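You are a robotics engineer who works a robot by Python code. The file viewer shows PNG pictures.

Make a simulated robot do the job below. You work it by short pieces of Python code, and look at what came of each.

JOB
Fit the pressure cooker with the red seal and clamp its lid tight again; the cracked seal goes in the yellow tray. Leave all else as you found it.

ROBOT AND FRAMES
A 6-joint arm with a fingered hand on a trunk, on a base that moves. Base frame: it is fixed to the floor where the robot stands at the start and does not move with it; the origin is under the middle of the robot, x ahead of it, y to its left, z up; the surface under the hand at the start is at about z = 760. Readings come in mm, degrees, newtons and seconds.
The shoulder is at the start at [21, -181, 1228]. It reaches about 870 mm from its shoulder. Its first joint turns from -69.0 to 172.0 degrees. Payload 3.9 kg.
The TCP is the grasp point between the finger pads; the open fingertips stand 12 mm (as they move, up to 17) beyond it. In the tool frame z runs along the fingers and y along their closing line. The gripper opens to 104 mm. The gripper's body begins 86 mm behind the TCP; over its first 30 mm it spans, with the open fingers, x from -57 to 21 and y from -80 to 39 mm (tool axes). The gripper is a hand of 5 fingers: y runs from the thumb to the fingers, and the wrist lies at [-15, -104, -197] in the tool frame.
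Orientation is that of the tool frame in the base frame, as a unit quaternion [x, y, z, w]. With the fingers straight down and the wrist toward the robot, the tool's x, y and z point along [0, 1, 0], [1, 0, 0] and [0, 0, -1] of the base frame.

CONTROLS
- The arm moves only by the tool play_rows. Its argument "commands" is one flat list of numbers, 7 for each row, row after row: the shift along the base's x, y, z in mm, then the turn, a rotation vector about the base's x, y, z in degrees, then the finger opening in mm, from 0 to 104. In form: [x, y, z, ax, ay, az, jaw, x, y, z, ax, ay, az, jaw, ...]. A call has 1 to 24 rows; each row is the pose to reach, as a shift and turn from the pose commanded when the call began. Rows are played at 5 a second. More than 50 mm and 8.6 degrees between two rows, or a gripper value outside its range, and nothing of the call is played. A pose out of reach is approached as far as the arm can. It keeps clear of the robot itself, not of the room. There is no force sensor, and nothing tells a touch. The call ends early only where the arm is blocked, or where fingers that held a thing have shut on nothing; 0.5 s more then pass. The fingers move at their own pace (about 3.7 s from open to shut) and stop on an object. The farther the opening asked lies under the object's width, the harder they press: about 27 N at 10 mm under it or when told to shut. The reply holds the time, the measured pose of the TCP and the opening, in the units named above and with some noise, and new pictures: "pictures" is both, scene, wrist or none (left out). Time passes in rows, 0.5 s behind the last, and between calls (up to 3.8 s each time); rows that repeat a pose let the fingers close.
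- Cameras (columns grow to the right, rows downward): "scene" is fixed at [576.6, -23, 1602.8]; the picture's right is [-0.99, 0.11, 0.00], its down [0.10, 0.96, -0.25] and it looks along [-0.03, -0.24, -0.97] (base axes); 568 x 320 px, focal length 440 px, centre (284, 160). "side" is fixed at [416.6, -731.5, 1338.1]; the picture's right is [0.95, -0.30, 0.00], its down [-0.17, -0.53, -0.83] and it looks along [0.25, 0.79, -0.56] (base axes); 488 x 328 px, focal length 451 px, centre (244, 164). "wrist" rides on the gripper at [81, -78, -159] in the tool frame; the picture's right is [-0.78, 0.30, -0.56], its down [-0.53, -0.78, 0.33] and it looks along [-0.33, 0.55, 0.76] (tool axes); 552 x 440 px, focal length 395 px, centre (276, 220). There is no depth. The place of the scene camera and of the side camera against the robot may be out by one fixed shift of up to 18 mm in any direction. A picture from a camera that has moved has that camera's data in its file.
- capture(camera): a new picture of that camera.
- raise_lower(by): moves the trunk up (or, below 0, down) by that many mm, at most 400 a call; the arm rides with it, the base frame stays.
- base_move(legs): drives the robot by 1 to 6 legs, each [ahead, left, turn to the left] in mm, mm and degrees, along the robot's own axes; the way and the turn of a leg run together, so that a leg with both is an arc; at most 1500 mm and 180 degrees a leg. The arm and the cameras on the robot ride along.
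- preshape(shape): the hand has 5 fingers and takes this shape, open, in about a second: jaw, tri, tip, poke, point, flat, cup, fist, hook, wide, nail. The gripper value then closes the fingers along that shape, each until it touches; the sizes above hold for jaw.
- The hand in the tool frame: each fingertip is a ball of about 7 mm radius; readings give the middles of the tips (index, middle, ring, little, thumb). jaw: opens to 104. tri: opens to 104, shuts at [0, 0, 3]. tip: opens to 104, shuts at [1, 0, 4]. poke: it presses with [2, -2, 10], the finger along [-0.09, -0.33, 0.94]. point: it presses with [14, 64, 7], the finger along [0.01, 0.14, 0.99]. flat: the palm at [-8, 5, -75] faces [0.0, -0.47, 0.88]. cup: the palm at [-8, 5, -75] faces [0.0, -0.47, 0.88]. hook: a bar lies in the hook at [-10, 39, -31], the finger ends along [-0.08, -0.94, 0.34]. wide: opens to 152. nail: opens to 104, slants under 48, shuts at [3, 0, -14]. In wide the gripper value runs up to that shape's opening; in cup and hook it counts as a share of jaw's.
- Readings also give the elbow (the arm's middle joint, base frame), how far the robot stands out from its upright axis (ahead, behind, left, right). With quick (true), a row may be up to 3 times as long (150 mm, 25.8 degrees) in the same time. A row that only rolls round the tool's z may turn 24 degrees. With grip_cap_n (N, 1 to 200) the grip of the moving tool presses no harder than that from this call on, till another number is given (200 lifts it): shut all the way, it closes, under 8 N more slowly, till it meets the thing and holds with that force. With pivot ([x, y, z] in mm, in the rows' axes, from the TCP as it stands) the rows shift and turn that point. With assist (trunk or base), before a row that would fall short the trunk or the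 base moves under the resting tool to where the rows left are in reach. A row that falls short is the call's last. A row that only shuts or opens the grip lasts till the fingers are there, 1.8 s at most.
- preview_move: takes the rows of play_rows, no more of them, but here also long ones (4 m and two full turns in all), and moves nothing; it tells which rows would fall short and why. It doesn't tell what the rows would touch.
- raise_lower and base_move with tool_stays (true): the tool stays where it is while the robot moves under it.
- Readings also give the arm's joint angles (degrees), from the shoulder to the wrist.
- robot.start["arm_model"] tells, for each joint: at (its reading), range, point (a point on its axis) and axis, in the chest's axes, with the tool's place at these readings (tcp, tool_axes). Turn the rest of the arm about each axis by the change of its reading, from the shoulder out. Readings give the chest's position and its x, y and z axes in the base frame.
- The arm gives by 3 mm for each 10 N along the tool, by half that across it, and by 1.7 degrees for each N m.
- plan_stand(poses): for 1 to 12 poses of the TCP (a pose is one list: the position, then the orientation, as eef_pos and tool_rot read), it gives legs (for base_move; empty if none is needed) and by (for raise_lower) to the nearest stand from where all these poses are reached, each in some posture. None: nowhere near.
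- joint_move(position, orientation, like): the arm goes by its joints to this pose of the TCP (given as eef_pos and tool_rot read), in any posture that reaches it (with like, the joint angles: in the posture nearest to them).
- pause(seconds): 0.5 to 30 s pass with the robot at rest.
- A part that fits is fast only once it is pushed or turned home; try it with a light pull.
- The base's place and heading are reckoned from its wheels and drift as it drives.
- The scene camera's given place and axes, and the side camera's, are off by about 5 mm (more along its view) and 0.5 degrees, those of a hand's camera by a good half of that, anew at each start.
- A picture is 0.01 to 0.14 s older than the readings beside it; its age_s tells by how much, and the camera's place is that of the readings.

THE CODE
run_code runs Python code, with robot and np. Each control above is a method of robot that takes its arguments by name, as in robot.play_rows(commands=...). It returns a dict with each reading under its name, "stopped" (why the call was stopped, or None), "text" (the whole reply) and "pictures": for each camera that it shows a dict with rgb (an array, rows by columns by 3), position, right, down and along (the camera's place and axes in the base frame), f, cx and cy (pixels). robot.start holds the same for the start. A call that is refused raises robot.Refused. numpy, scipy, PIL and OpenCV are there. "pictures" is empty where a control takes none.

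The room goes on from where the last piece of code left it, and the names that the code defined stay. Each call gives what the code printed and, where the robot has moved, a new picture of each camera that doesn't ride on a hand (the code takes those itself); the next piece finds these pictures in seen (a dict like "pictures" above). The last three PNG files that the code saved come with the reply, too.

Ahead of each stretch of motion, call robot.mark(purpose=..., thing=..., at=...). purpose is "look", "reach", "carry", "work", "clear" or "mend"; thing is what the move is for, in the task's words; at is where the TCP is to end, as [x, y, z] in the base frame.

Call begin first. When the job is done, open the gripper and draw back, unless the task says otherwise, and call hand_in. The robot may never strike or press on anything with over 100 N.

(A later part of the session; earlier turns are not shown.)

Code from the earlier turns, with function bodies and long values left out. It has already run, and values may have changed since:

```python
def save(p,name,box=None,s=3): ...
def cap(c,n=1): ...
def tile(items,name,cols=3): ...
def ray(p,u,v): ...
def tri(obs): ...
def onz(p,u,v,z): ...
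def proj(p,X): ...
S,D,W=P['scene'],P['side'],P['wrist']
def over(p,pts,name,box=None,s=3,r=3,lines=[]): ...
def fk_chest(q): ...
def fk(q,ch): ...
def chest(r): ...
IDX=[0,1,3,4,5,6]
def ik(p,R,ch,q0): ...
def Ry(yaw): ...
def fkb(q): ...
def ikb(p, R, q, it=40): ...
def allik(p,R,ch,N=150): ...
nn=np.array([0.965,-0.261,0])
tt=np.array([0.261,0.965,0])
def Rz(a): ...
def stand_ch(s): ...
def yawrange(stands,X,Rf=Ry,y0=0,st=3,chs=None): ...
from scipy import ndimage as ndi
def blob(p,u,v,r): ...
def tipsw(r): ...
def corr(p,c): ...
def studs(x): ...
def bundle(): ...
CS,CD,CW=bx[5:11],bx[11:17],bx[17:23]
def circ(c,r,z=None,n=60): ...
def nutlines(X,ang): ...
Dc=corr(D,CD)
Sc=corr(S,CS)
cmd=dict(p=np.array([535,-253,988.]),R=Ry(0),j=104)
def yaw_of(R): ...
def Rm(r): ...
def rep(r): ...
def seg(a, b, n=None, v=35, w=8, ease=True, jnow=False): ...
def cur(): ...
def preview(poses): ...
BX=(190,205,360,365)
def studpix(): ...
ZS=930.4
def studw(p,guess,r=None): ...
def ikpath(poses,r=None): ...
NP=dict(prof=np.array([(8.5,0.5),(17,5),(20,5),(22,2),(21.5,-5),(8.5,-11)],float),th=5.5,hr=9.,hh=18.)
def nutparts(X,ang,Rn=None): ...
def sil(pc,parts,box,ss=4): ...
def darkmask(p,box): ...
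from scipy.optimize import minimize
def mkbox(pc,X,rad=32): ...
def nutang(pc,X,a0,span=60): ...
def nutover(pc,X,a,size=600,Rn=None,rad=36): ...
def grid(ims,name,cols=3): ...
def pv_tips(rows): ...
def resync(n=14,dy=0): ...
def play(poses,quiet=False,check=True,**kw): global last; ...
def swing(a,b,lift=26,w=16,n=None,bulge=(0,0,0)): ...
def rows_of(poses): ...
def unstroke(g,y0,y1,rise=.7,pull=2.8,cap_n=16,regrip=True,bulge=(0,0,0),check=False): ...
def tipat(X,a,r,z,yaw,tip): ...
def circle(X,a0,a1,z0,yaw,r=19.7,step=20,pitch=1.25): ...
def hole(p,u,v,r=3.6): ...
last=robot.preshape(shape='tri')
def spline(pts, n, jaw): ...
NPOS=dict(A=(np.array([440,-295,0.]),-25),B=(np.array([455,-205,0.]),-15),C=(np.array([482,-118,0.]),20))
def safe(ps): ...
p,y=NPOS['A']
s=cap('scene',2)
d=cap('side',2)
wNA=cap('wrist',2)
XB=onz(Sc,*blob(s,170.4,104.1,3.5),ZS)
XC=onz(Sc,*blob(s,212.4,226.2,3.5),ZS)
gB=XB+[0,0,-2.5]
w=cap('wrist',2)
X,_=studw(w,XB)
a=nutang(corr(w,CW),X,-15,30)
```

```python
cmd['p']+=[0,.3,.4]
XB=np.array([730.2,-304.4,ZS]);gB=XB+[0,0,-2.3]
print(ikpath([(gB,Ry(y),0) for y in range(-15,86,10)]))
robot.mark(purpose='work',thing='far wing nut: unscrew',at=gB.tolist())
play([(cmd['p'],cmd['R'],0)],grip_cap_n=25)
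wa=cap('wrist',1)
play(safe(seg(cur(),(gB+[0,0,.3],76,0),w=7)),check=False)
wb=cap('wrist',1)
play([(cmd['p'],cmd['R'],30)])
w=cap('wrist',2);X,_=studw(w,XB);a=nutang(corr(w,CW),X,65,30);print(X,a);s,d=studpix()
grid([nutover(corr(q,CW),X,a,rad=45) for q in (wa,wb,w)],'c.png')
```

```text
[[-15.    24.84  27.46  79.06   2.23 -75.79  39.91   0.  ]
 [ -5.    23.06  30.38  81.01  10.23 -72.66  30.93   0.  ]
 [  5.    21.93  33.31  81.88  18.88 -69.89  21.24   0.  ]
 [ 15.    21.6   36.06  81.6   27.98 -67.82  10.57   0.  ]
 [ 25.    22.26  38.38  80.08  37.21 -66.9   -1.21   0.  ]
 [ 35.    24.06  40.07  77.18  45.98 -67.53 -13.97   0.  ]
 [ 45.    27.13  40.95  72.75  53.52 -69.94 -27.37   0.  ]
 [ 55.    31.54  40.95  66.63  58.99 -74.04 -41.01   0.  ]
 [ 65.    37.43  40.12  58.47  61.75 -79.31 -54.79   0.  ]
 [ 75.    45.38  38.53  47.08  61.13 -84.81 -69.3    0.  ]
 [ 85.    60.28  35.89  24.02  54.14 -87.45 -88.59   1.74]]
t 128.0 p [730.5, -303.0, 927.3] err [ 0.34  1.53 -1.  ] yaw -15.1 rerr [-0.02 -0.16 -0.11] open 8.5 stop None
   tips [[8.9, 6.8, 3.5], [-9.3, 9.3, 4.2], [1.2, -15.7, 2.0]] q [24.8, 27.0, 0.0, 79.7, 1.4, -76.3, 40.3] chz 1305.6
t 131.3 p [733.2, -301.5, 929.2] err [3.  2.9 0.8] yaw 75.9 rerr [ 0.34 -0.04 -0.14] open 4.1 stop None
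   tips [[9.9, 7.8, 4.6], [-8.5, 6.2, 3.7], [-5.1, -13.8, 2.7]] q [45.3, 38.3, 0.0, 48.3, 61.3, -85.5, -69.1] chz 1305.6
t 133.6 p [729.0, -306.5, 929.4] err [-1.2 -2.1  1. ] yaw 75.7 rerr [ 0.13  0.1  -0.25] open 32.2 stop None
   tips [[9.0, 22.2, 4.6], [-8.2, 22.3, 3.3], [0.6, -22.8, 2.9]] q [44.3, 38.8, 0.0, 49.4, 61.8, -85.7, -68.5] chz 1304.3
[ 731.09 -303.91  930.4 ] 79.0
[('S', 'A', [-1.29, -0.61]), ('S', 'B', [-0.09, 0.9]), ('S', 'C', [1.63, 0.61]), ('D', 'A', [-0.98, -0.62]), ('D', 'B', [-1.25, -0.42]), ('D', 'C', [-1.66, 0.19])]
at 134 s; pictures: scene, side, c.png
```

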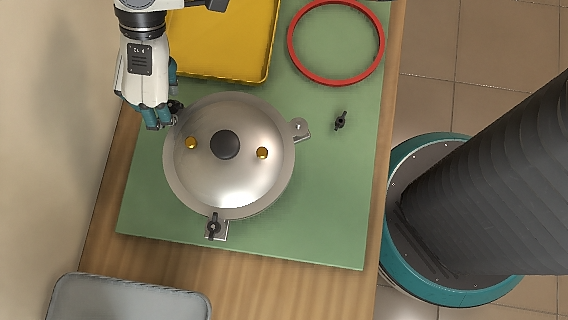

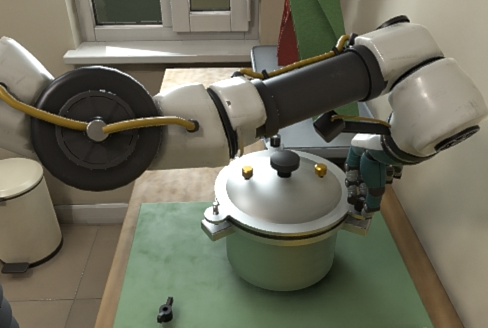

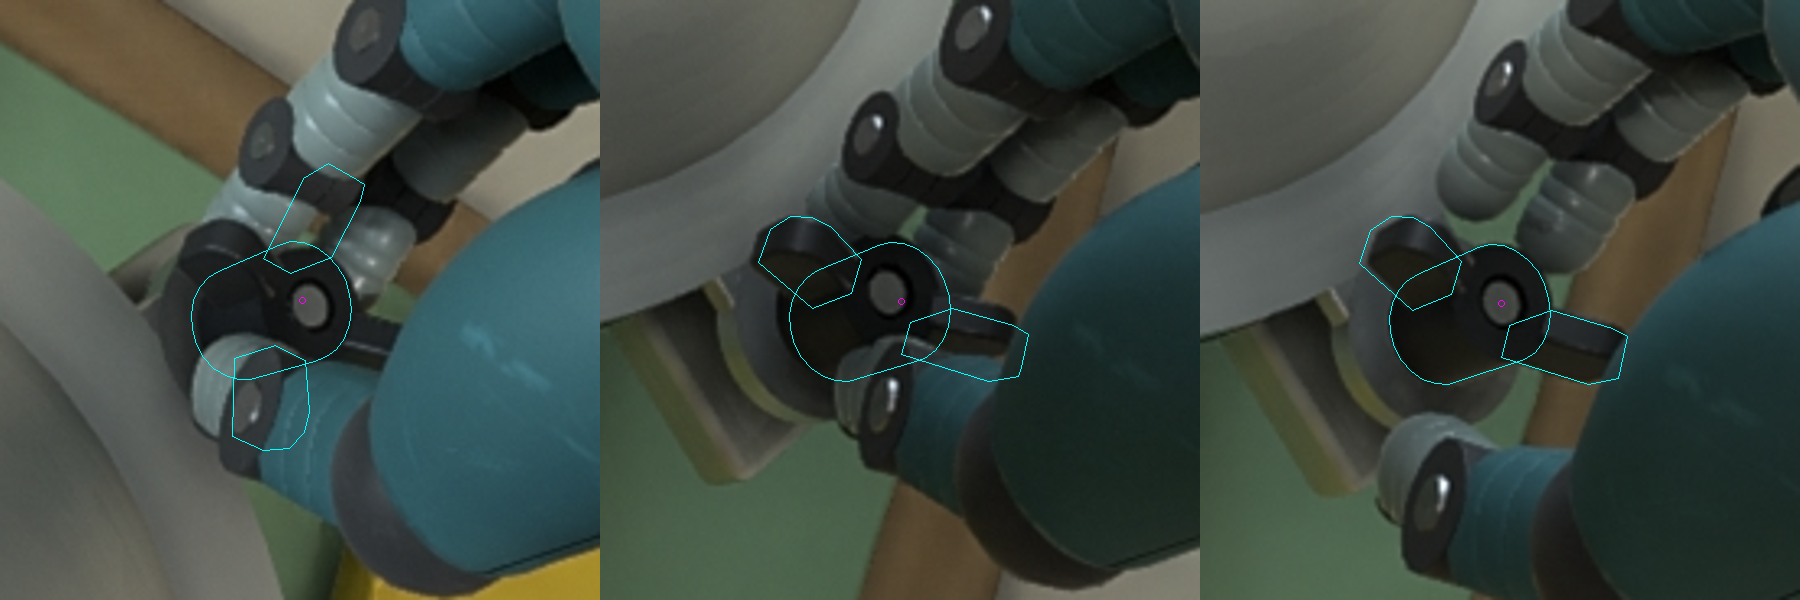

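```python
XB=np.array([730.4,-304.0,ZS])
robot.mark(purpose='work',thing='far wing nut: spin it up with a finger',at=(XB+[0,0,6]).tolist())
TIP=np.array([2.6,1.0,3.4])
def to_poke(X,a,yaw,ztip,bulge=(0,0,0)):
    global last
    dn=tipat(X,a,21,ztip,yaw,TIP)
    play(safe(swing(cur(),(dn+[0,0,38],yaw,cmd['j']),lift=0,bulge=bulge)),quick=True,check=False,quiet=True)
    last=robot.preshape(shape='poke');cmd['j']=0
    return seg(cur(),(dn,yaw,0),n=4)
ps=to_poke(XB,79,-10,ZS-.5)
play(safe(ps+circle(XB,79,215,ZS-.5,-10,r=19.5,step=18)),check=False)
w=cap('wrist',2);s,d=studpix()
grid([nutover(corr(w,CW),XB,163,rad=50),nutover(corr(d,CD),XB,163,rad=50)],'c.png')
```

```text
t 141.3 p [711.6, -319.4, 934.5] err [-1.39 -1.83  0.73] yaw -10.1 rerr [ 0.16 -0.01 -0.14] open 0.0 stop None
   tips [[2.1, -0.5, 2.7], [-9.2, -3.7, -47.2], [6.1, -2.9, -41.2]] q [18.8, 32.2, 0.0, 87.7, 8.8, -77.0, 38.4] chz 1304.8
code12:10: RuntimeWarning: divide by zero encountered in divide
  w=np.clip((g-lo)/(hi-lo)*1.5-.3,0,1)*m
code12:10: RuntimeWarning: invalid value encountered in divide
  w=np.clip((g-lo)/(hi-lo)*1.5-.3,0,1)*m
Traceback (most recent call last):
  File "code41", line 13, in <module>
    w=cap('wrist',2);s,d=studpix()
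                         ~~~~~~~^^
  File "code15", line 14, in studpix
    print([(o[0],o[2],np.round(np.array(blob(s if o[0]=='S' else d,o[3],o[4],3.5 if o[0]=='S' else (2.3 if o[2]=='C' else 3)))-o[3:5],2).tolist()) for o in OBS[:6]])
                                        ~~~~^^^^^^^^^^^^^^^^^^^^^^^^^^^^^^^^^^^^^^^^^^^^^^^^^^^^^^^^^^^^^^^^^^^^^^^^^^^^^^^^^
  File "code12", line 9, in blob
    lo=np.percentile(g[m],15);hi=np.median(g[(xx+.5-u)**2+(yy+.5-v)**2<max(r*r*.2,1.2)])
IndexError: index -1 is out of bounds for axis 0 with size 0
at 141 s; pictures: scene, side
```

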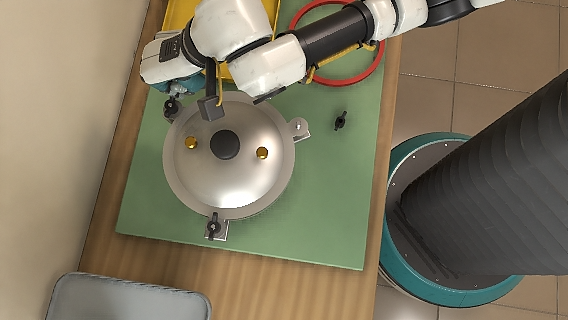

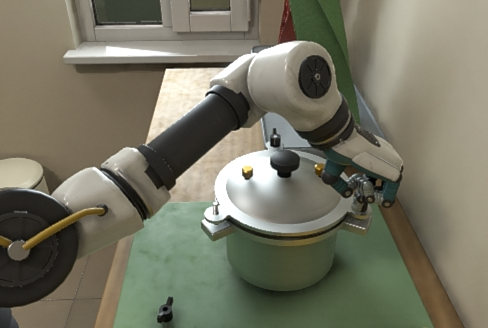

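```python
_blob=blob
def blob(p,u,v,r):
    try:
        with np.errstate(all='ignore'): return _blob(p,u,v,r)
    except Exception: return (np.nan,np.nan)
s,d=studpix()
X,_=studw(w,XB);a=nutang(corr(w,CW),XB,163,50);print(X,a)
grid([nutover(corr(w,CW),XB,a,rad=50),nutover(corr(s,CS),XB,a,rad=50)],'c.png')
```

```text
[('S', 'A', [1.88, 0.72]), ('S', 'B', [0.95, 0.57]), ('S', 'C', [1.63, 0.64]), ('D', 'A', [-0.98, -0.63]), ('D', 'B', [0.08, -0.06]), ('D', 'C', [-1.66, 0.03])]
[ 731.54 -302.25  930.4 ] 159.0
at 141 s; pictures: c.png
```

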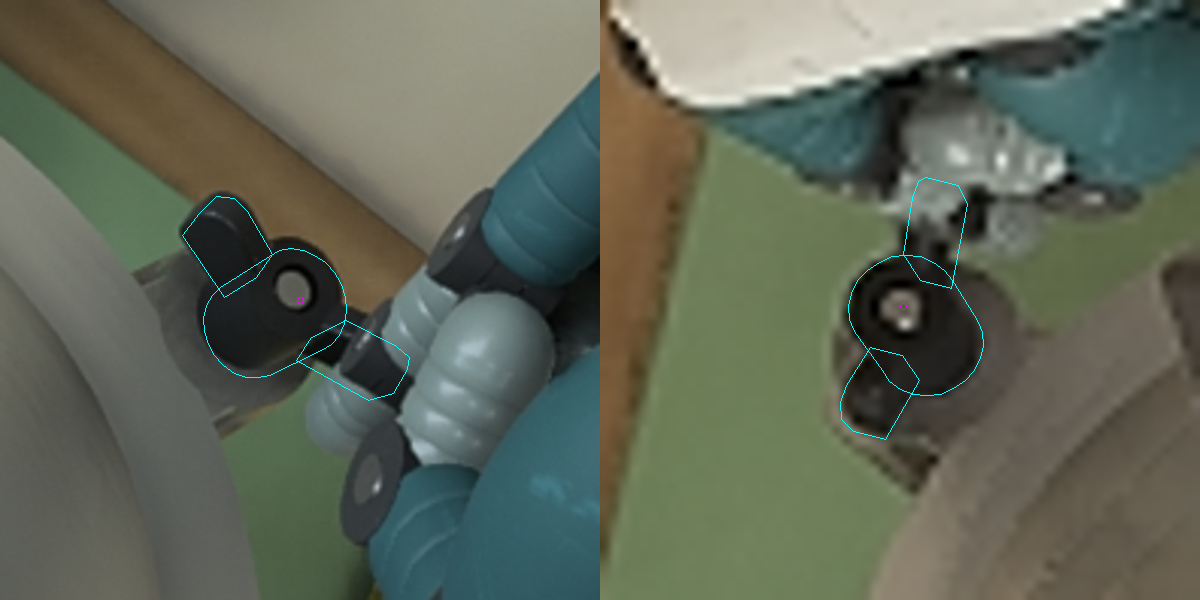

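```python
XB=np.array([731.0,-303.1,ZS])
play(safe(circle(XB,215,1655,ZS-.5,-10,r=19.7,step=30)),check=False)
def to_tri(X,a_guess):
    global last
    play(safe(seg(cur(),((cmd['p']*.7+X*.3)*[1,1,0]+[0,0,X[2]+44],a_guess,0),n=4)),check=False,quiet=True,quick=True)
    last=robot.preshape(shape='tri');cmd['j']=104
    w=cap('wrist',1);a=nutang(corr(w,CW),X+[0,0,5],a_guess,30)-3;print('nut angle',a)
    return w,a
def down_on(g,a,n=9):
    m=(g+[0,0,26],a,30)
    play(safe(seg(cur(),m,n=n,jnow=True,ease=False)+seg(m,(g,a,30),n=5,ease=False)),check=False)
robot.mark(purpose='reach',thing='far wing nut',at=(XB+[0,0,2]).tolist())
w,aB=to_tri(XB,-20)
gB=XB+[0,0,2];down_on(gB,aB)
w2=cap('wrist',2);s,d=studpix()
grid([nutover(corr(q,CW),XB+[0,0,5],aB) for q in (w,w2)]+[nutover(corr(d,CD),XB+[0,0,5],aB)],'c.png')
```

```text
t 146.5 p [710.7, -319.2, 936.3] err [-2.73 -2.41  0.5 ] yaw -10.1 rerr [ 0.09  0.07 -0.14] open 0.0 stop None
   tips [[4.1, -10.2, -0.7], [-9.2, -3.7, -47.2], [6.1, -2.9, -41.2]] q [19.2, 32.1, 0.0, 87.8, 8.8, -77.5, 38.2] chz 1305.4
t 151.9 p [712.5, -318.7, 939.5] err [-0.93 -1.91  1.2 ] yaw -10.1 rerr [ 0.16 -0.01 -0.14] open 0.0 stop None
   tips [[2.1, 1.1, 2.8], [-9.2, -3.7, -47.2], [6.1, -2.9, -41.2]] q [19.4, 32.3, 0.0, 88.1, 9.0, -77.9, 38.2] chz 1305.8
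nut angle -11.0
t 157.6 p [729.6, -304.8, 932.4] err [-1.4 -1.7  0. ] yaw -11.2 rerr [ 0.02  0.16 -0.2 ] open 29.9 stop None
   tips [[8.3, 22.3, 4.1], [-7.6, 22.1, 4.1], [0.1, -23.1, 3.4]] q [24.1, 28.5, 0.0, 81.5, 4.9, -76.2, 36.6] chz 1305.9
[('S', 'A', [-1.24, 1.76]), ('S', 'B', [0.57, 0.69]), ('S', 'C', [2.96, 0.98]), ('D', 'A', [1.56, 0.58]), ('D', 'B', [1.31, -1.44]), ('D', 'C', [nan, nan])]
at 158 s; pictures: scene, side, c.png
```

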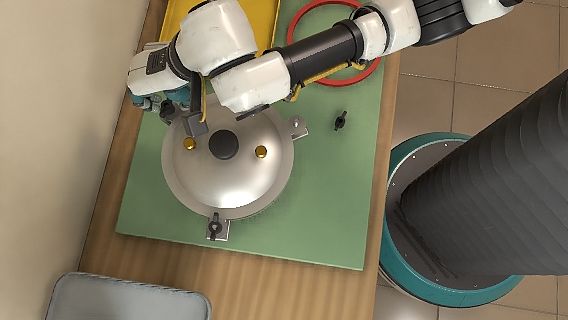

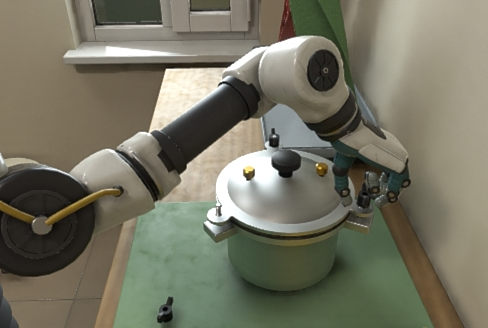

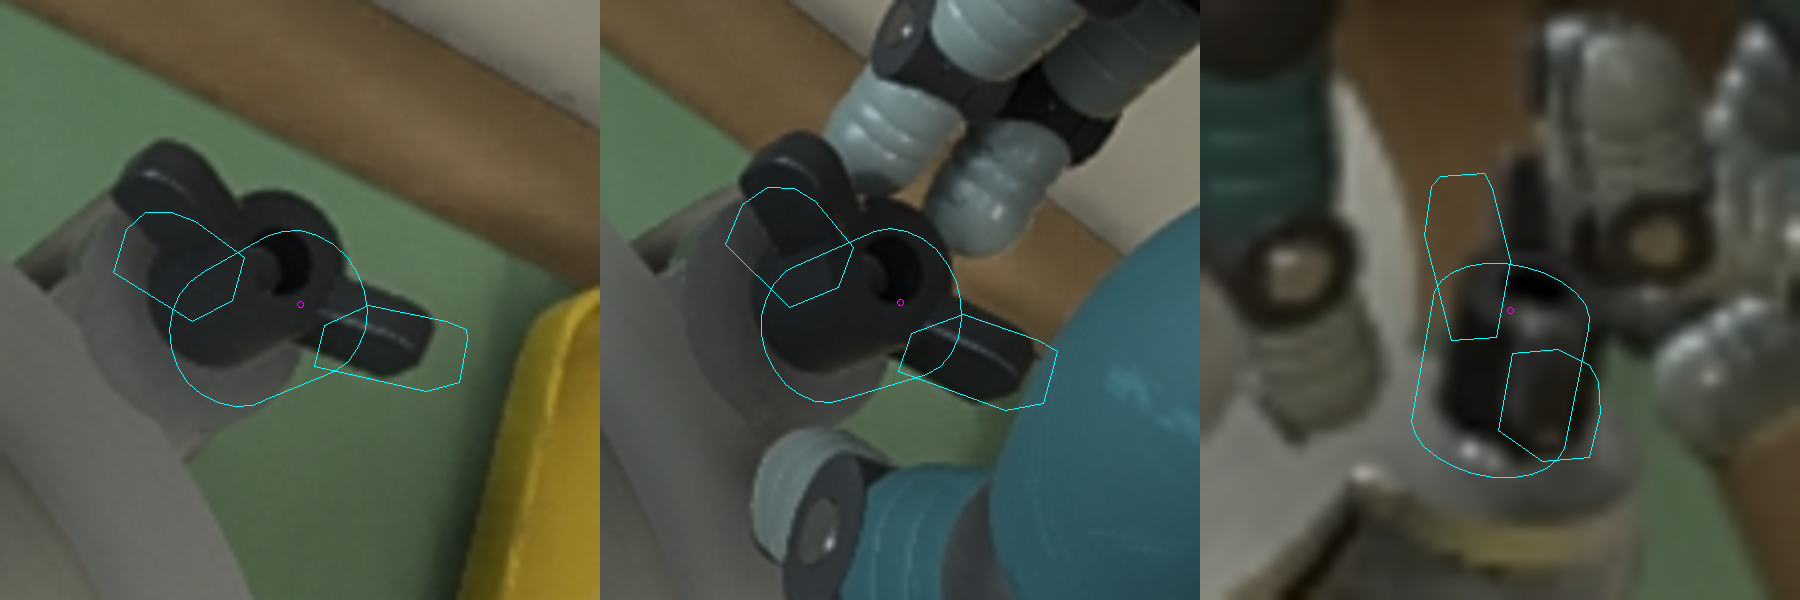

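```python
NP['prof']=np.array([(8.5,1),(16,6),(19.5,6),(21.5,3),(21,-4),(8.5,-10)],float)
def nutfit(pc,X,a0):
    box=mkbox(pc,X,38);dm=ndi.gaussian_filter(darkmask(pc,box),.7)*2-1
    f=lambda x:-(sil(pc,nutparts(np.array([X[0]+x[0],X[1]+x[1],X[2]]),a0+x[2]*4),box)*dm).sum()
    r=minimize(f,[0,0,0],method='Nelder-Mead',options=dict(initial_simplex=np.r_[[[0,0,0]],np.eye(3)*2.5],xatol=.05,fatol=.2))
    return np.array([X[0]+r.x[0],X[1]+r.x[1],X[2]]),a0+r.x[2]*4
ims=[]
for q,c in ((w,CW),(w2,CW)):
    X,a=nutfit(corr(q,c),XB+[3,3,5],-18);print(X,a);ims.append(nutover(corr(q,c),X,a))
ims.append(nutover(corr(d,CD),X,a));grid(ims,'c.png')
print(onz(Sc,*blob(s,214.5,227.1,3.5),ZS))
```

```text
[ 735.31 -299.61  935.4 ] -22.56266994496646
[ 734.41 -301.09  935.4 ] -22.283440740123808
[ 673.18 -102.64  930.4 ]
at 158 s; pictures: c.png
```

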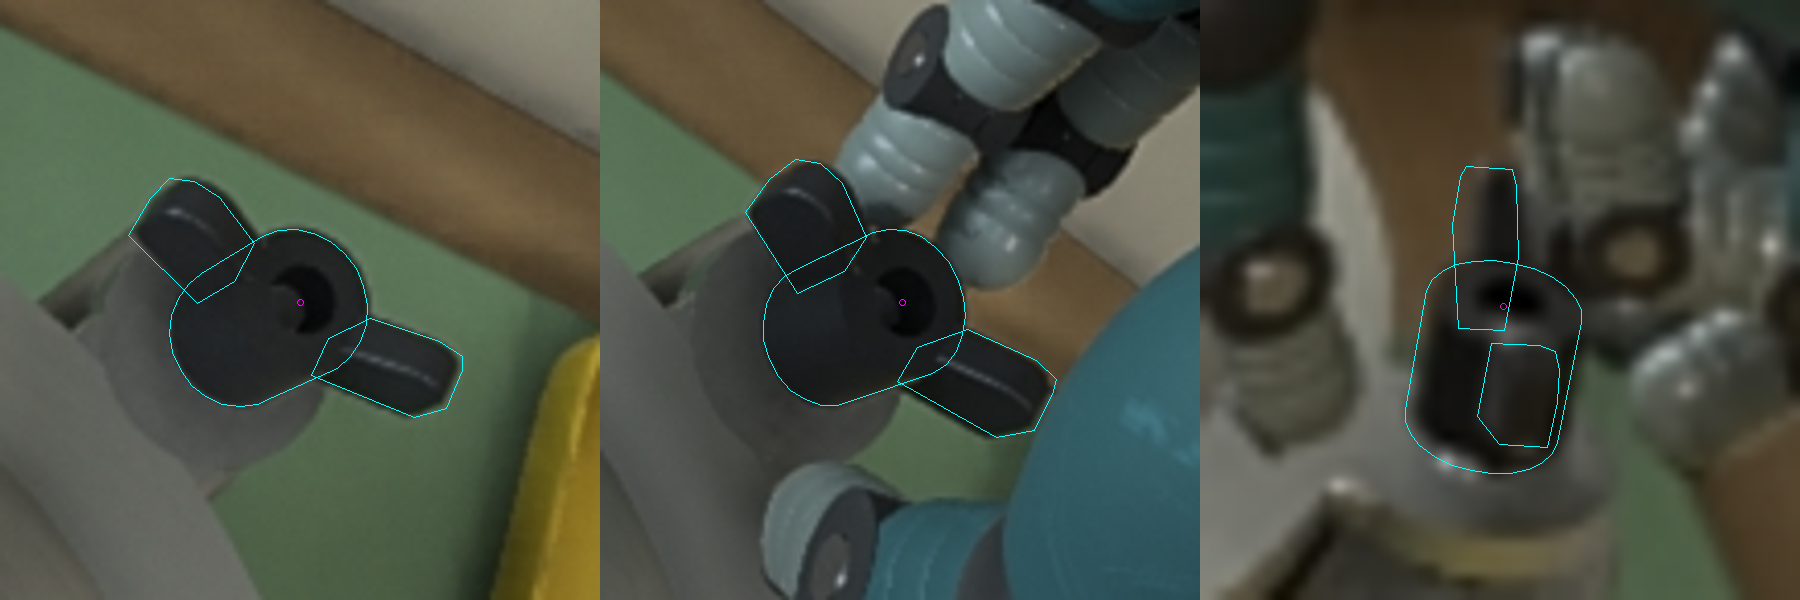

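```python
XB=np.array([734.8,-300.3,ZS]);gB=XB+[.5,.6,2.3]
play(seg(cur(),(gB,-20,26),n=2)+[(gB,Ry(-20),0)],grip_cap_n=12,check=False)
def lift_nut(g,a,dest):
    wa=cap('wrist',1)
    play(safe(seg(cur(),(g+[0,0,5],a+18,0),n=3,ease=False)),check=False)
    wb=cap('wrist',1);wc=wb;ok=last['eef_pos'][2]>g[2]+2.8
    if ok:
        play(safe(seg(cur(),(g+[0,0,28],a+24,0),n=4,ease=False)),check=False)
        wc=cap('wrist',2)
    tile([(wa,BX,3.5),(wb,BX,3.5),(wc,BX,3.5)],'c.png',3)
    return ok
robot.mark(purpose='carry',thing='far wing nut',at=(NPOS['B'][0]+[0,0,787]).tolist())
print(lift_nut(gB,-20,None))
```

```text
t 159.9 p [735.4, -300.7, 933.7] err [ 0.1 -1.   1. ] yaw -20.4 rerr [ 0.03  0.16 -0.36] open 6.9 stop None
   tips [[8.7, 9.4, 4.0], [-9.2, 11.0, 5.1], [-0.2, -14.7, 3.1]] q [27.6, 25.2, 0.0, 77.4, -2.5, -78.9, 43.9] chz 1306.0
t 161.3 p [734.9, -299.9, 937.7] err [-0.4 -0.2  0. ] yaw -2.3 rerr [-0.16 -0.16 -0.27] open 7.4 stop None
   tips [[8.7, 9.4, 4.0], [-8.8, 10.1, 4.5], [-0.2, -14.7, 3.1]] q [24.3, 30.5, 0.0, 81.9, 11.5, -73.9, 28.0] chz 1306.0
t 162.5 p [734.7, -300.1, 961.2] err [-0.6 -0.4  0.5] yaw 3.6 rerr [-0.08 -0.08 -0.35] open 7.5 stop None
   tips [[8.7, 9.4, 4.0], [-7.6, 11.4, 3.6], [-0.2, -14.7, 3.1]] q [24.7, 33.3, 0.0, 85.0, 17.5, -75.8, 22.7] chz 1306.0
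True
at 162 s; pictures: scene, side, c.png
```

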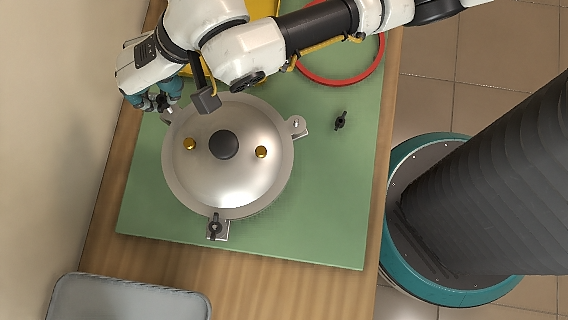

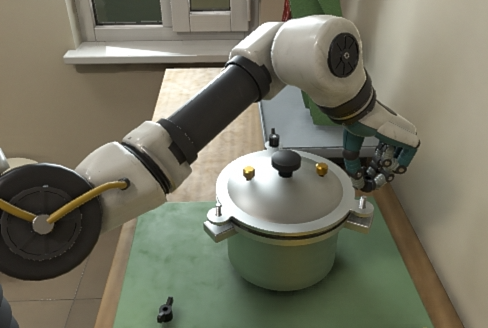

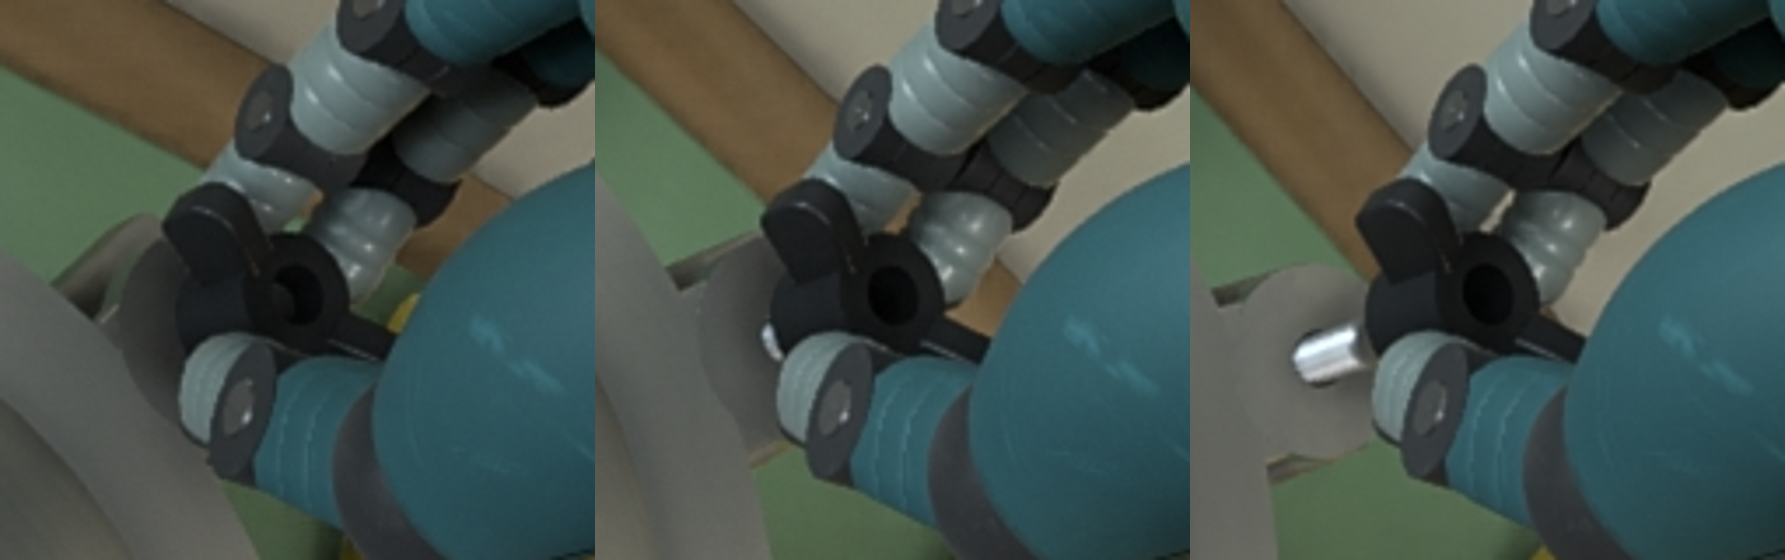

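```python
NPOS['B']=(np.array([450,-205,0.]),-10)
p,y=NPOS['B']
def set_nut(p,y,via,n):
    play(safe(spline([cur()[:2]]+via+[(p+[0,0,870],y),(p+[0,0,793],y)],n,0)+seg((p+[0,0,793],y,0),(p+[0,0,787],y,0),n=3,ease=False)),check=False)
    robot.mark(purpose='clear',thing='wing nut',at=(p+[0,0,860]).tolist())
    play([(cmd['p'],cmd['R'],30)])
    return cap('wrist',2)
robot.mark(purpose='carry',thing='far wing nut',at=(p+[0,0,787]).tolist())
wNB=set_nut(p,y,[(np.array([640,-275,978]),0),(p+[40,-12,965],y)],18)
XC=np.array([673.2,-102.6,ZS]);gC=XC+[0,0,-2.3]
robot.mark(purpose='reach',thing='left wing nut',at=gC.tolist())
play(safe(spline([cur()[:2],(p+[0,0,860],y),(p+[15,8,940],0),(p+[100,50,985],10),(gC+[-25,-5,48],-5),(gC+[0,0,22],-12),(gC,-12)],22,30)),check=False)
w=cap('wrist',2);X,_=studw(w,XC);print(X,nutfit(corr(w,CW),X,-12))
XnB,anB=nutfit(corr(wNB,CW),p+[0,0,791],y-8);print(XnB,anB)
grid([nutover(corr(wNB,CW),XnB,anB,rad=45),nutover(corr(w,CW),X,-12,rad=45)],'c.png')
```

```text
t 165.8 p [492.3, -215.8, 967.4] err [ 42.3 -10.8 180.4] yaw -10.2 rerr [-0.09 -0.07 -0.23] open 7.5 stop None
   tips [[8.7, 9.4, 4.0], [-7.6, 11.4, 3.6], [-0.2, -14.7, 3.1]] q [1.0, -0.4, 0.0, 129.4, -23.7, -99.2, 29.9] chz 1305.7
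time: 165.8
eef_pos: [492.3, -215.8, 967.4]
tool_rot: [0.767, 0.641, 0.0, 0.001]
opening: 7.5
shape: tri
fingertips: [[8.7, 9.4, 4.0], [-7.6, 11.4, 3.6], [-25.2, -3.4, -65.9], [-37.3, -5.9, -70.3], [-0.2, -14.7, 3.1]]
joint angles: [1.0, -0.4, 0.0, 129.4, -23.7, -99.2, 29.9]
elbow: [152.5, -277.2, 974.3]
out of reach, approached as far as the arm can: row 11 (row 11: the arm would meet the robot's body; short by 21.0 mm and 0.0 degrees)
joints allow a turn about the tool's z of: [0.0, -140.0]
trunk travel left (down, up): [-408.0, 50.0]
robot x, y, heading: [23.8, -145.2, 30.2]
stands out: [413.0, 301.0, 284.0, 358.0]
chest position: [-0.1, -162.8, 1305.7]
chest axes: [[0.8644, 0.5027, -0.0073], [-0.5027, 0.8644, 0.0022], [0.0074, 0.0018, 1.0]]
Traceback (most recent call last):
  File "code46", line 10, in <module>
    wNB=set_nut(p,y,[(np.array([640,-275,978]),0),(p+[40,-12,965],y)],18)
  File "code46", line 5, in set_nut
    play(safe(spline([cur()[:2]]+via+[(p+[0,0,870],y),(p+[0,0,793],y)],n,0)+seg((p+[0,0,793],y,0),(p+[0,0,787],y,0),n=3,ease=False)),check=False)
    ~~~~^^^^^^^^^^^^^^^^^^^^^^^^^^^^^^^^^^^^^^^^^^^^^^^^^^^^^^^^^^^^^^^^^^^^^^^^^^^^^^^^^^^^^^^^^^^^^^^^^^^^^^^^^^^^^^^^^^^^^^^^^^^^^^^^^^^^^^^^^
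  File "code24", line 30, in play
    print(r['text']);raise RuntimeError('stopped')
                     ^^^^^^^^^^^^^^^^^^^^^^^^^^^^^
RuntimeError: stopped
at 166 s; pictures: scene, side
```

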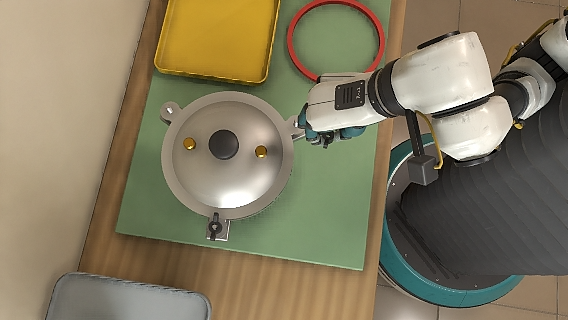

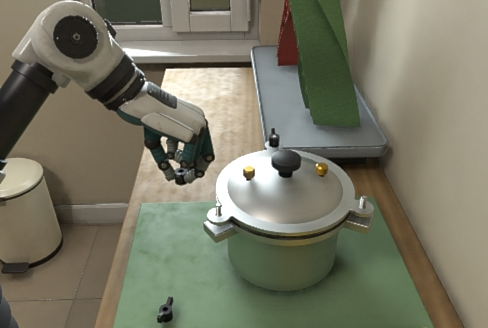

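```python
cmd.update(p=np.array(last['eef_pos']),R=Ry(-10),j=0)
def elb(q,r=None):
    ch=chest(r or last);qq=np.zeros(7);qq[IDX]=q;e=fk(qq,ch)[2][3];return np.linalg.norm((e-ch[0])[:2])
for P_,ys in (([440,-200],(20,30,45)),([470,-112],(30,45,60)),([570,75],(15,30,45,60,75)),([673,-103],(-75,-45,-12,20)),([560,-165],(-45,-30,-15)),([620,-310],(60,75)),([335,-440],(-60,-45,-30)),([420,-390],(-90,-75,75,90))):
    for y in ys:
        out=[]
        for z in (970,880,790):
            sol=[q for q in allik(np.r_[P_,z],Ry(y),chest(last),60) if q[5]<0 and q[1]<75]
            out.append((np.round(sol[0][IDX]).astype(int).tolist(),round(elb(sol[0][IDX]))) if sol else None)
        print(P_,y,out)
```

```text
[440, -200] 20 [([-9, 6, 142, -2, -96, 12], 212), ([-18, 4, 130, -4, -76, 12], 204), ([-20, 3, 115, -5, -58, 13], 199)]
[440, -200] 30 [([-12, 17, 144, 11, -93, 14], 276), ([-19, 11, 131, 6, -74, 8], 245), ([-21, 7, 116, 5, -58, 4], 226)]
[440, -200] 45 [([-18, 38, 144, 29, -79, 17], 381), ([-20, 22, 132, 22, -71, 1], 306), ([-20, 15, 116, 20, -58, -10], 265)]
[470, -112] 30 [([5, -11, 130, -10, -97, -7], 147), ([-4, -9, 120, -7, -78, -4], 134), ([-7, -7, 106, -5, -61, -2], 141)]
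[470, -112] 45 [([5, -2, 131, 8, -100, -12], 193), ([-3, -1, 121, 8, -81, -14], 176), ([-7, -1, 107, 9, -64, -17], 174)]
[470, -112] 60 [([5, 8, 131, 25, -100, -16], 245), ([-2, 6, 120, 22, -84, -23], 219), ([-5, 4, 106, 23, -69, -30], 207)]
[570, 75] 15 [None, ([27, -22, 71, -34, -65, 24], 210), ([26, -18, 54, -36, -50, 34], 217)]
[570, 75] 30 [([31, -22, 85, -22, -79, 2], 229), ([26, -19, 76, -21, -65, 5], 214), ([26, -16, 59, -21, -49, 11], 220)]
[570, 75] 45 [([32, -18, 87, -9, -83, -12], 243), ([27, -16, 78, -7, -68, -12], 227), ([27, -13, 62, -5, -52, -11], 232)]
[570, 75] 60 [([34, -14, 87, 4, -87, -25], 262), ([29, -12, 77, 6, -73, -27], 247), ([29, -10, 61, 9, -57, -30], 252)]
[570, 75] 75 [([37, -10, 84, 15, -91, -37], 285), ([33, -9, 74, 17, -78, -41], 272), ([33, -7, 56, 20, -62, -47], 278)]
[673, -103] -75 [([53, -5, 42, -39, -105, 102], 355), ([55, -4, 23, -37, -91, 113], 359), None]
[673, -103] -45 [([42, -4, 65, -40, -95, 70], 318), ([38, -4, 53, -39, -83, 79], 307), ([41, -3, 30, -42, -68, 93], 321)]
[673, -103] -12 [([34, -1, 81, -25, -86, 38], 301), ([29, -1, 71, -26, -72, 44], 284), ([29, 0, 53, -29, -56, 53], 284)]
[673, -103] 20 [([31, 7, 89, 1, -83, 9], 317), ([26, 6, 79, 0, -68, 9], 298), ([26, 5, 63, -1, -51, 10], 293)]
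[560, -165] -45 [([21, -7, 99, -45, -105, 59], 228), ([15, -7, 90, -42, -93, 70], 205), ([12, -5, 76, -42, -80, 80], 201)]
[560, -165] -30 [([18, -6, 106, -38, -100, 47], 219), ([11, -5, 96, -37, -86, 56], 196), ([8, -4, 82, -37, -73, 66], 192)]
[560, -165] -15 [([15, -3, 111, -28, -96, 35], 220), ([8, -3, 102, -28, -82, 42], 197), ([5, -2, 87, -30, -66, 51], 192)]
[620, -310] 60 [([-3, 68, 103, 80, -57, -21], 487), ([1, 52, 94, 70, -60, -32], 442), ([6, 40, 78, 66, -58, -46], 401)]
[620, -310] 75 [([7, 62, 96, 87, -71, -42], 478), ([8, 50, 86, 78, -70, -52], 441), ([13, 40, 70, 72, -68, -65], 407)]
[335, -440] -60 [None, ([-58, 45, 139, -7, -96, 127], 436), ([-46, 23, 120, -20, -82, 110], 344)]
[335, -440] -45 [None, None, ([-52, 26, 120, -22, -70, 105], 369)]
[335, -440] -30 [None, None, ([-58, 32, 119, -25, -58, 102], 399)]
[420, -390] -90 [None, None, ([-15, 16, 105, -16, -108, 120], 271)]
[420, -390] -75 [None, None, ([-20, 16, 108, -19, -99, 108], 274)]
[420, -390] 75 [None, None, None]
[420, -390] 90 [None, None, None]
at 166 s; pictures: none, as the robot has not moved
```

```python
def safe(ps):
    a=ikpath(ps);el=np.array([elb(q[1:7]) for q in a]);ok=a[:,-1].max()<.2 and a[:,2].max()<70 and a[:,4].max()<143 and el[2:].min(initial=999)>198
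    if not ok: print(np.c_[a,el]);raise RuntimeError('ik')
    return ps
NPOS['B']=(np.array([442,-200,0.]),35);NPOS['C']=(np.array([475,-118,0.]),62)
p,y=NPOS['B']
robot.mark(purpose='carry',thing='far wing nut',at=(p+[0,0,787]).tolist())
def set_nut(p,y,via,n):
    play(safe(spline([cur()[:2]]+via+[(p+[0,0,793],y)],n,0)+seg((p+[0,0,793],y,0),(p+[0,0,787],y,0),n=3,ease=False)))
    robot.mark(purpose='clear',thing='wing nut',at=(p+[0,0,860]).tolist())
    play([(cmd['p'],cmd['R'],30)])
    return cap('wrist',2)
wNB=set_nut(p,y,[(p+[14,-2,935],10),(p+[0,0,860],28)],13)
XC=np.array([673.2,-102.6,ZS]);gC=XC+[0,0,-2.3]
robot.mark(purpose='reach',thing='left wing nut',at=gC.tolist())
play(safe(spline([cur()[:2],(p+[0,0,860],y),(p+[20,8,935],32),(p+[105,50,982],22),(gC+[-25,-5,48],-2),(gC+[0,0,22],-12),(gC,-12)],22,30)))
w=cap('wrist',2);X,_=studw(w,XC);print(X,nutfit(corr(w,CW),X,-12))
XnB,anB=nutfit(corr(wNB,CW),p+[0,0,791],y-8);print(XnB,anB)
grid([nutover(corr(wNB,CW),XnB,anB,rad=45),nutover(corr(w,CW),X,-12,rad=45)],'c.png')
```

```text
[[ -7.92  -0.25   0.77 130.17 -21.31 -98.4   29.26   0.   193.33]
 [ -4.81  -1.76   0.24 131.45 -20.08 -97.19  26.77   0.   187.62]
 [ -0.78  -3.87  -0.17 132.76 -18.18 -95.3   23.8    0.   181.96]
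 [  3.97  -6.52  -0.05 133.81 -15.4  -92.71  20.73   0.   179.49]
 [  9.25  -9.51   1.18 134.39 -11.51 -89.52  17.98   0.   184.52]
 [ 15.12 -12.94   3.66 134.05  -6.56 -85.06  15.54   0.   198.58]
 [ 21.28 -16.47   6.4  132.18  -1.48 -78.94  12.61   0.   215.9 ]
 [ 26.36 -18.86   8.49 129.2    2.61 -72.98   9.39   0.   229.64]
 [ 29.62 -19.91   9.64 125.97   5.3  -68.39   6.67   0.   237.1 ]
 [ 32.03 -20.38  10.22 122.9    7.3  -64.7    4.13   0.   240.78]
 [ 33.65 -20.53  10.38 120.19   8.66 -61.8    2.02   0.   241.82]
 [ 34.57 -20.51  10.3  118.02   9.43 -59.67   0.54   0.   241.37]
 [ 35.   -20.45  10.15 116.54   9.8  -58.29  -0.33   0.   240.48]
 [ 35.   -20.43  10.06 116.17   9.78 -57.95  -0.44   0.   239.98]
 [ 35.   -20.4    9.98 115.8    9.77 -57.61  -0.56   0.   239.48]
 [ 35.   -20.38   9.89 115.42   9.76 -57.27  -0.68   0.   238.98]]
Traceback (most recent call last):
  File "code48", line 14, in <module>
    wNB=set_nut(p,y,[(p+[14,-2,935],10),(p+[0,0,860],28)],13)
  File "code48", line 10, in set_nut
    play(safe(spline([cur()[:2]]+via+[(p+[0,0,793],y)],n,0)+seg((p+[0,0,793],y,0),(p+[0,0,787],y,0),n=3,ease=False)))
         ~~~~^^^^^^^^^^^^^^^^^^^^^^^^^^^^^^^^^^^^^^^^^^^^^^^^^^^^^^^^^^^^^^^^^^^^^^^^^^^^^^^^^^^^^^^^^^^^^^^^^^^^^^^
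  File "code48", line 4, in safe
    if not ok: print(np.c_[a,el]);raise RuntimeError('ik')
                                  ^^^^^^^^^^^^^^^^^^^^^^^^
RuntimeError: ik
at 166 s; pictures: none, as the robot has not moved
```

```python
wNB=set_nut(p,y,[(p+[24,-7,952],16),(p+[4,0,905],29),(p+[0,0,850],34)],15)
XC=np.array([673.2,-102.6,ZS]);gC=XC+[0,0,-2.3]
robot.mark(purpose='reach',thing='left wing nut',at=gC.tolist())
play(safe(spline([cur()[:2],(p+[0,0,860],y),(p+[20,8,935],32),(p+[105,50,982],22),(gC+[-25,-5,48],-2),(gC+[0,0,22],-12),(gC,-12)],22,30)))
w=cap('wrist',2);X,_=studw(w,XC);print(X,nutfit(corr(w,CW),X,-12))
XnB,anB=nutfit(corr(wNB,CW),p+[0,0,791],y-8);print(XnB,anB)
grid([nutover(corr(wNB,CW),XnB,anB,rad=45),nutover(corr(w,CW),X,-12,rad=45)],'c.png')
```

```text
t 169.6 p [442.1, -200.3, 788.7] err [ 0.1 -0.3  1.7] yaw 35.1 rerr [ 0.15 -0.46  0.13] open 7.7 stop None
   tips [[8.7, 9.4, 4.0], [-8.9, 11.1, 3.8], [-0.2, -14.7, 3.1]] q [-20.6, 9.4, 0.0, 116.2, 9.1, -57.4, -0.8] chz 1305.0
t 171.0 p [441.0, -200.5, 785.4] err [-1.  -0.5 -1.6] yaw 35.0 rerr [ 0.2  -0.11 -0.03] open 28.6 stop None
   tips [[9.4, 20.5, 2.9], [-8.4, 21.4, 3.0], [0.9, -16.7, 1.9]] q [-20.7, 9.2, 0.0, 115.9, 9.1, -57.3, -0.9] chz 1305.0
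t 176.6 p [673.4, -104.7, 926.0] err [ 0.2 -2.1 -2.1] yaw -12.0 rerr [ 0.07 -0.09 -0.02] open 28.8 stop None
   tips [[9.8, 21.7, 3.6], [-8.2, 21.5, 4.1], [0.0, -23.3, 3.1]] q [30.7, -1.0, 0.0, 77.7, -25.4, -79.7, 40.8] chz 1305.2
[ 673.89 -104.    930.4 ] (array([ 672.69, -101.76,  930.4 ]), np.float64(-8.503548804696667))
[ 454.75 -191.65  791.  ] -45.66182397116049
at 177 s; pictures: scene, side, c.png
```

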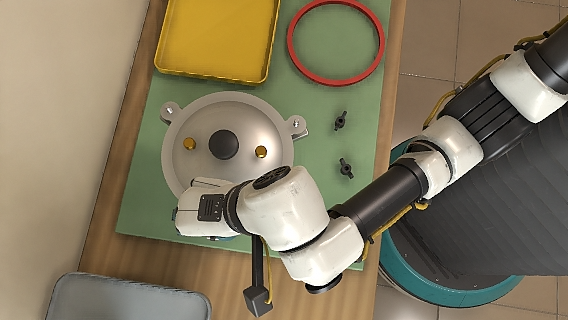

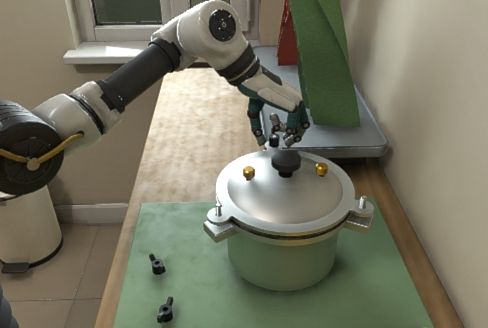

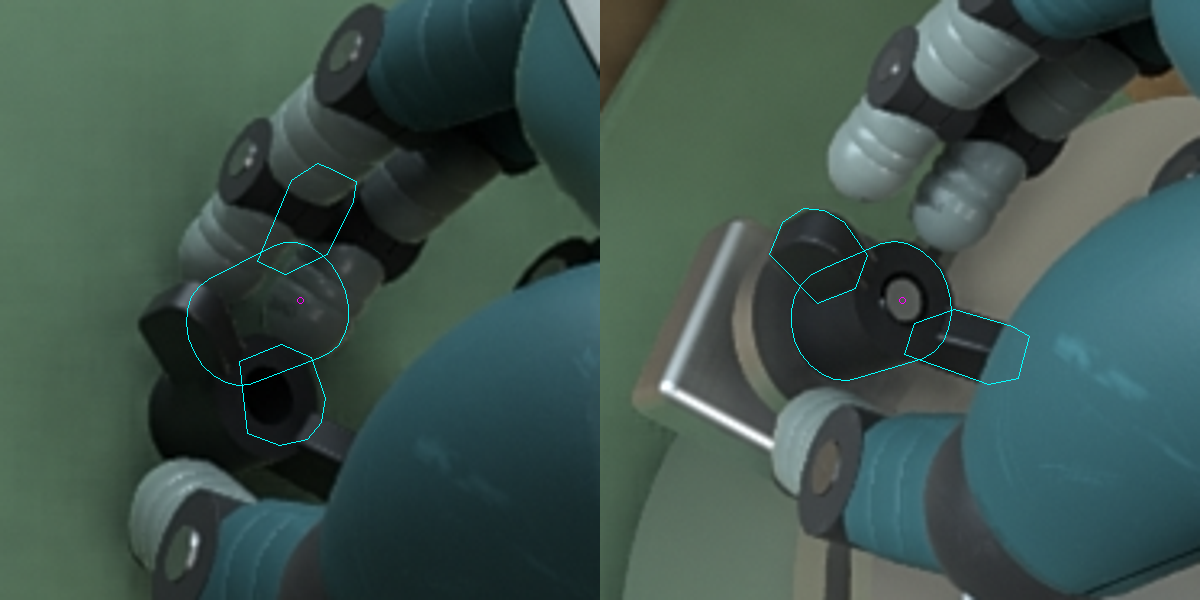

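```python
cmd['p']+=[-.3,-1.1,-1.6]
XC=np.array([673.6,-103.4,ZS]);gC=XC+[0,0,-2.3]
robot.mark(purpose='work',thing='left wing nut: unscrew',at=gC.tolist())
play([(gC,Ry(-12),26),(gC,Ry(-12),0)],grip_cap_n=19,check=False)
wa=cap('wrist',1)
play(safe(seg(cur(),(gC+[0,0,.3],90,0),w=7)),check=False)
wb=cap('wrist',1)
play([(cmd['p'],cmd['R'],30)])
w=cap('wrist',2);X,_=studw(w,XC);a=nutang(corr(w,CW),X,80,30);print(X,a)
grid([nutover(corr(q,CW),X,a,rad=45) for q in (wa,wb,w)],'c.png')
```

```text
t 178.6 p [674.3, -103.9, 928.3] err [ 0.7 -0.5  0.2] yaw -12.0 rerr [ 0.07 -0.09 -0.02] open 9.4 stop None
   tips [[8.1, 8.0, 4.4], [-9.4, 7.4, 4.4], [0.4, -16.3, 2.2]] q [30.8, -1.0, 0.0, 77.9, -25.4, -80.0, 40.7] chz 1305.2
t 182.3 p [672.5, -100.6, 928.8] err [-1.1  2.8  0.4] yaw 90.0 rerr [ 0.69 -0.23  0.  ] open 4.1 stop None
   tips [[8.1, 8.6, 5.1], [-4.8, 9.1, 4.5], [-3.3, -15.6, 2.7]] q [42.5, 18.3, 0.0, 65.5, 48.6, -91.6, -61.6] chz 1305.6
t 183.6 p [673.9, -103.5, 928.8] err [ 0.3 -0.1  0.4] yaw 89.8 rerr [ 0.11 -0.23 -0.23] open 32.2 stop None
   tips [[9.6, 23.4, 4.0], [-8.3, 21.5, 4.6], [-0.4, -24.3, 2.4]] q [42.5, 18.3, 0.0, 65.4, 47.9, -91.8, -61.5] chz 1305.6
[ 674.02 -103.57  930.4 ] 92.0
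at 184 s; pictures: scene, side, c.png
```

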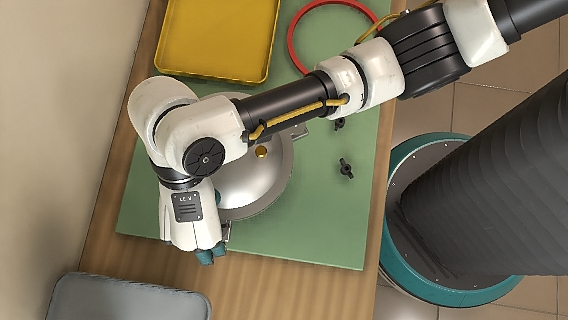

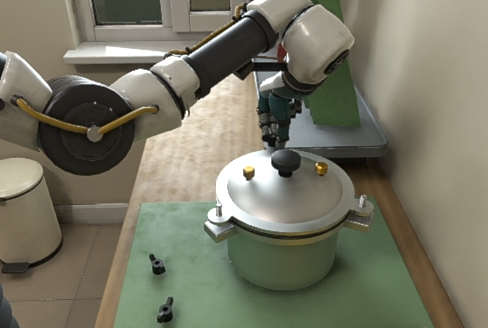

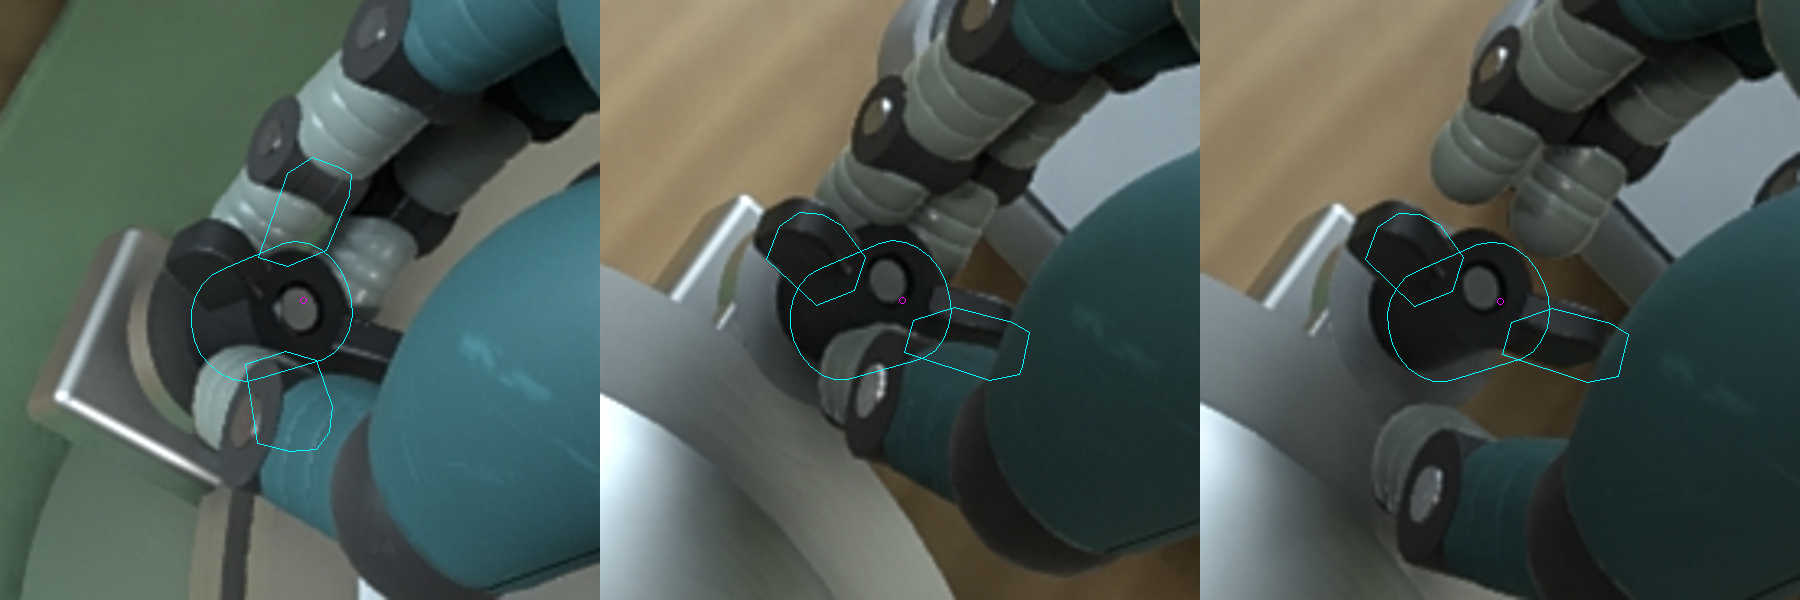

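```python
def px_of(pc,X,uv,size=600,rad=45):
    box=mkbox(pc,X,rad);s=size/(box[2]-box[0]);return box[0]+uv[0]/s,box[1]+uv[1]/s
X1=onz(corr(w,CW),*px_of(corr(w,CW),X,(283,287)),ZS);print(X1)
XC=X1
robot.mark(purpose='work',thing='left wing nut: spin it up with a finger',at=(XC+[0,0,6]).tolist())
ps=to_poke(XC,92,15,ZS+1.2)
w=cap('wrist',1);X2,a=nutfit(corr(w,CW),XC,92);print(X2,a);rep(last)
d=cap('side',2)
grid([nutover(corr(w,CW),X2,a,rad=45),nutover(corr(d,CD),X2,a,rad=45)],'c.png')
```

```text
[ 670.51 -103.01  930.4 ]
[ 668.87 -102.01  930.4 ] 93.4567960457111
t 187.6 p [669.4, -85.1, 973.2] err [-0.09 -0.31  0.2 ] yaw 14.9 rerr [ 0.09 -0.07 -0.14] open 0.0 stop None
   tips [[2.3, 5.6, 5.5], [-8.9, -3.0, -42.0], [10.2, 0.3, -39.6]] q [31.9, 2.4, 0.0, 88.3, -6.8, -83.7, 13.2] chz 1305.3
at 188 s; pictures: scene, side, c.png
```

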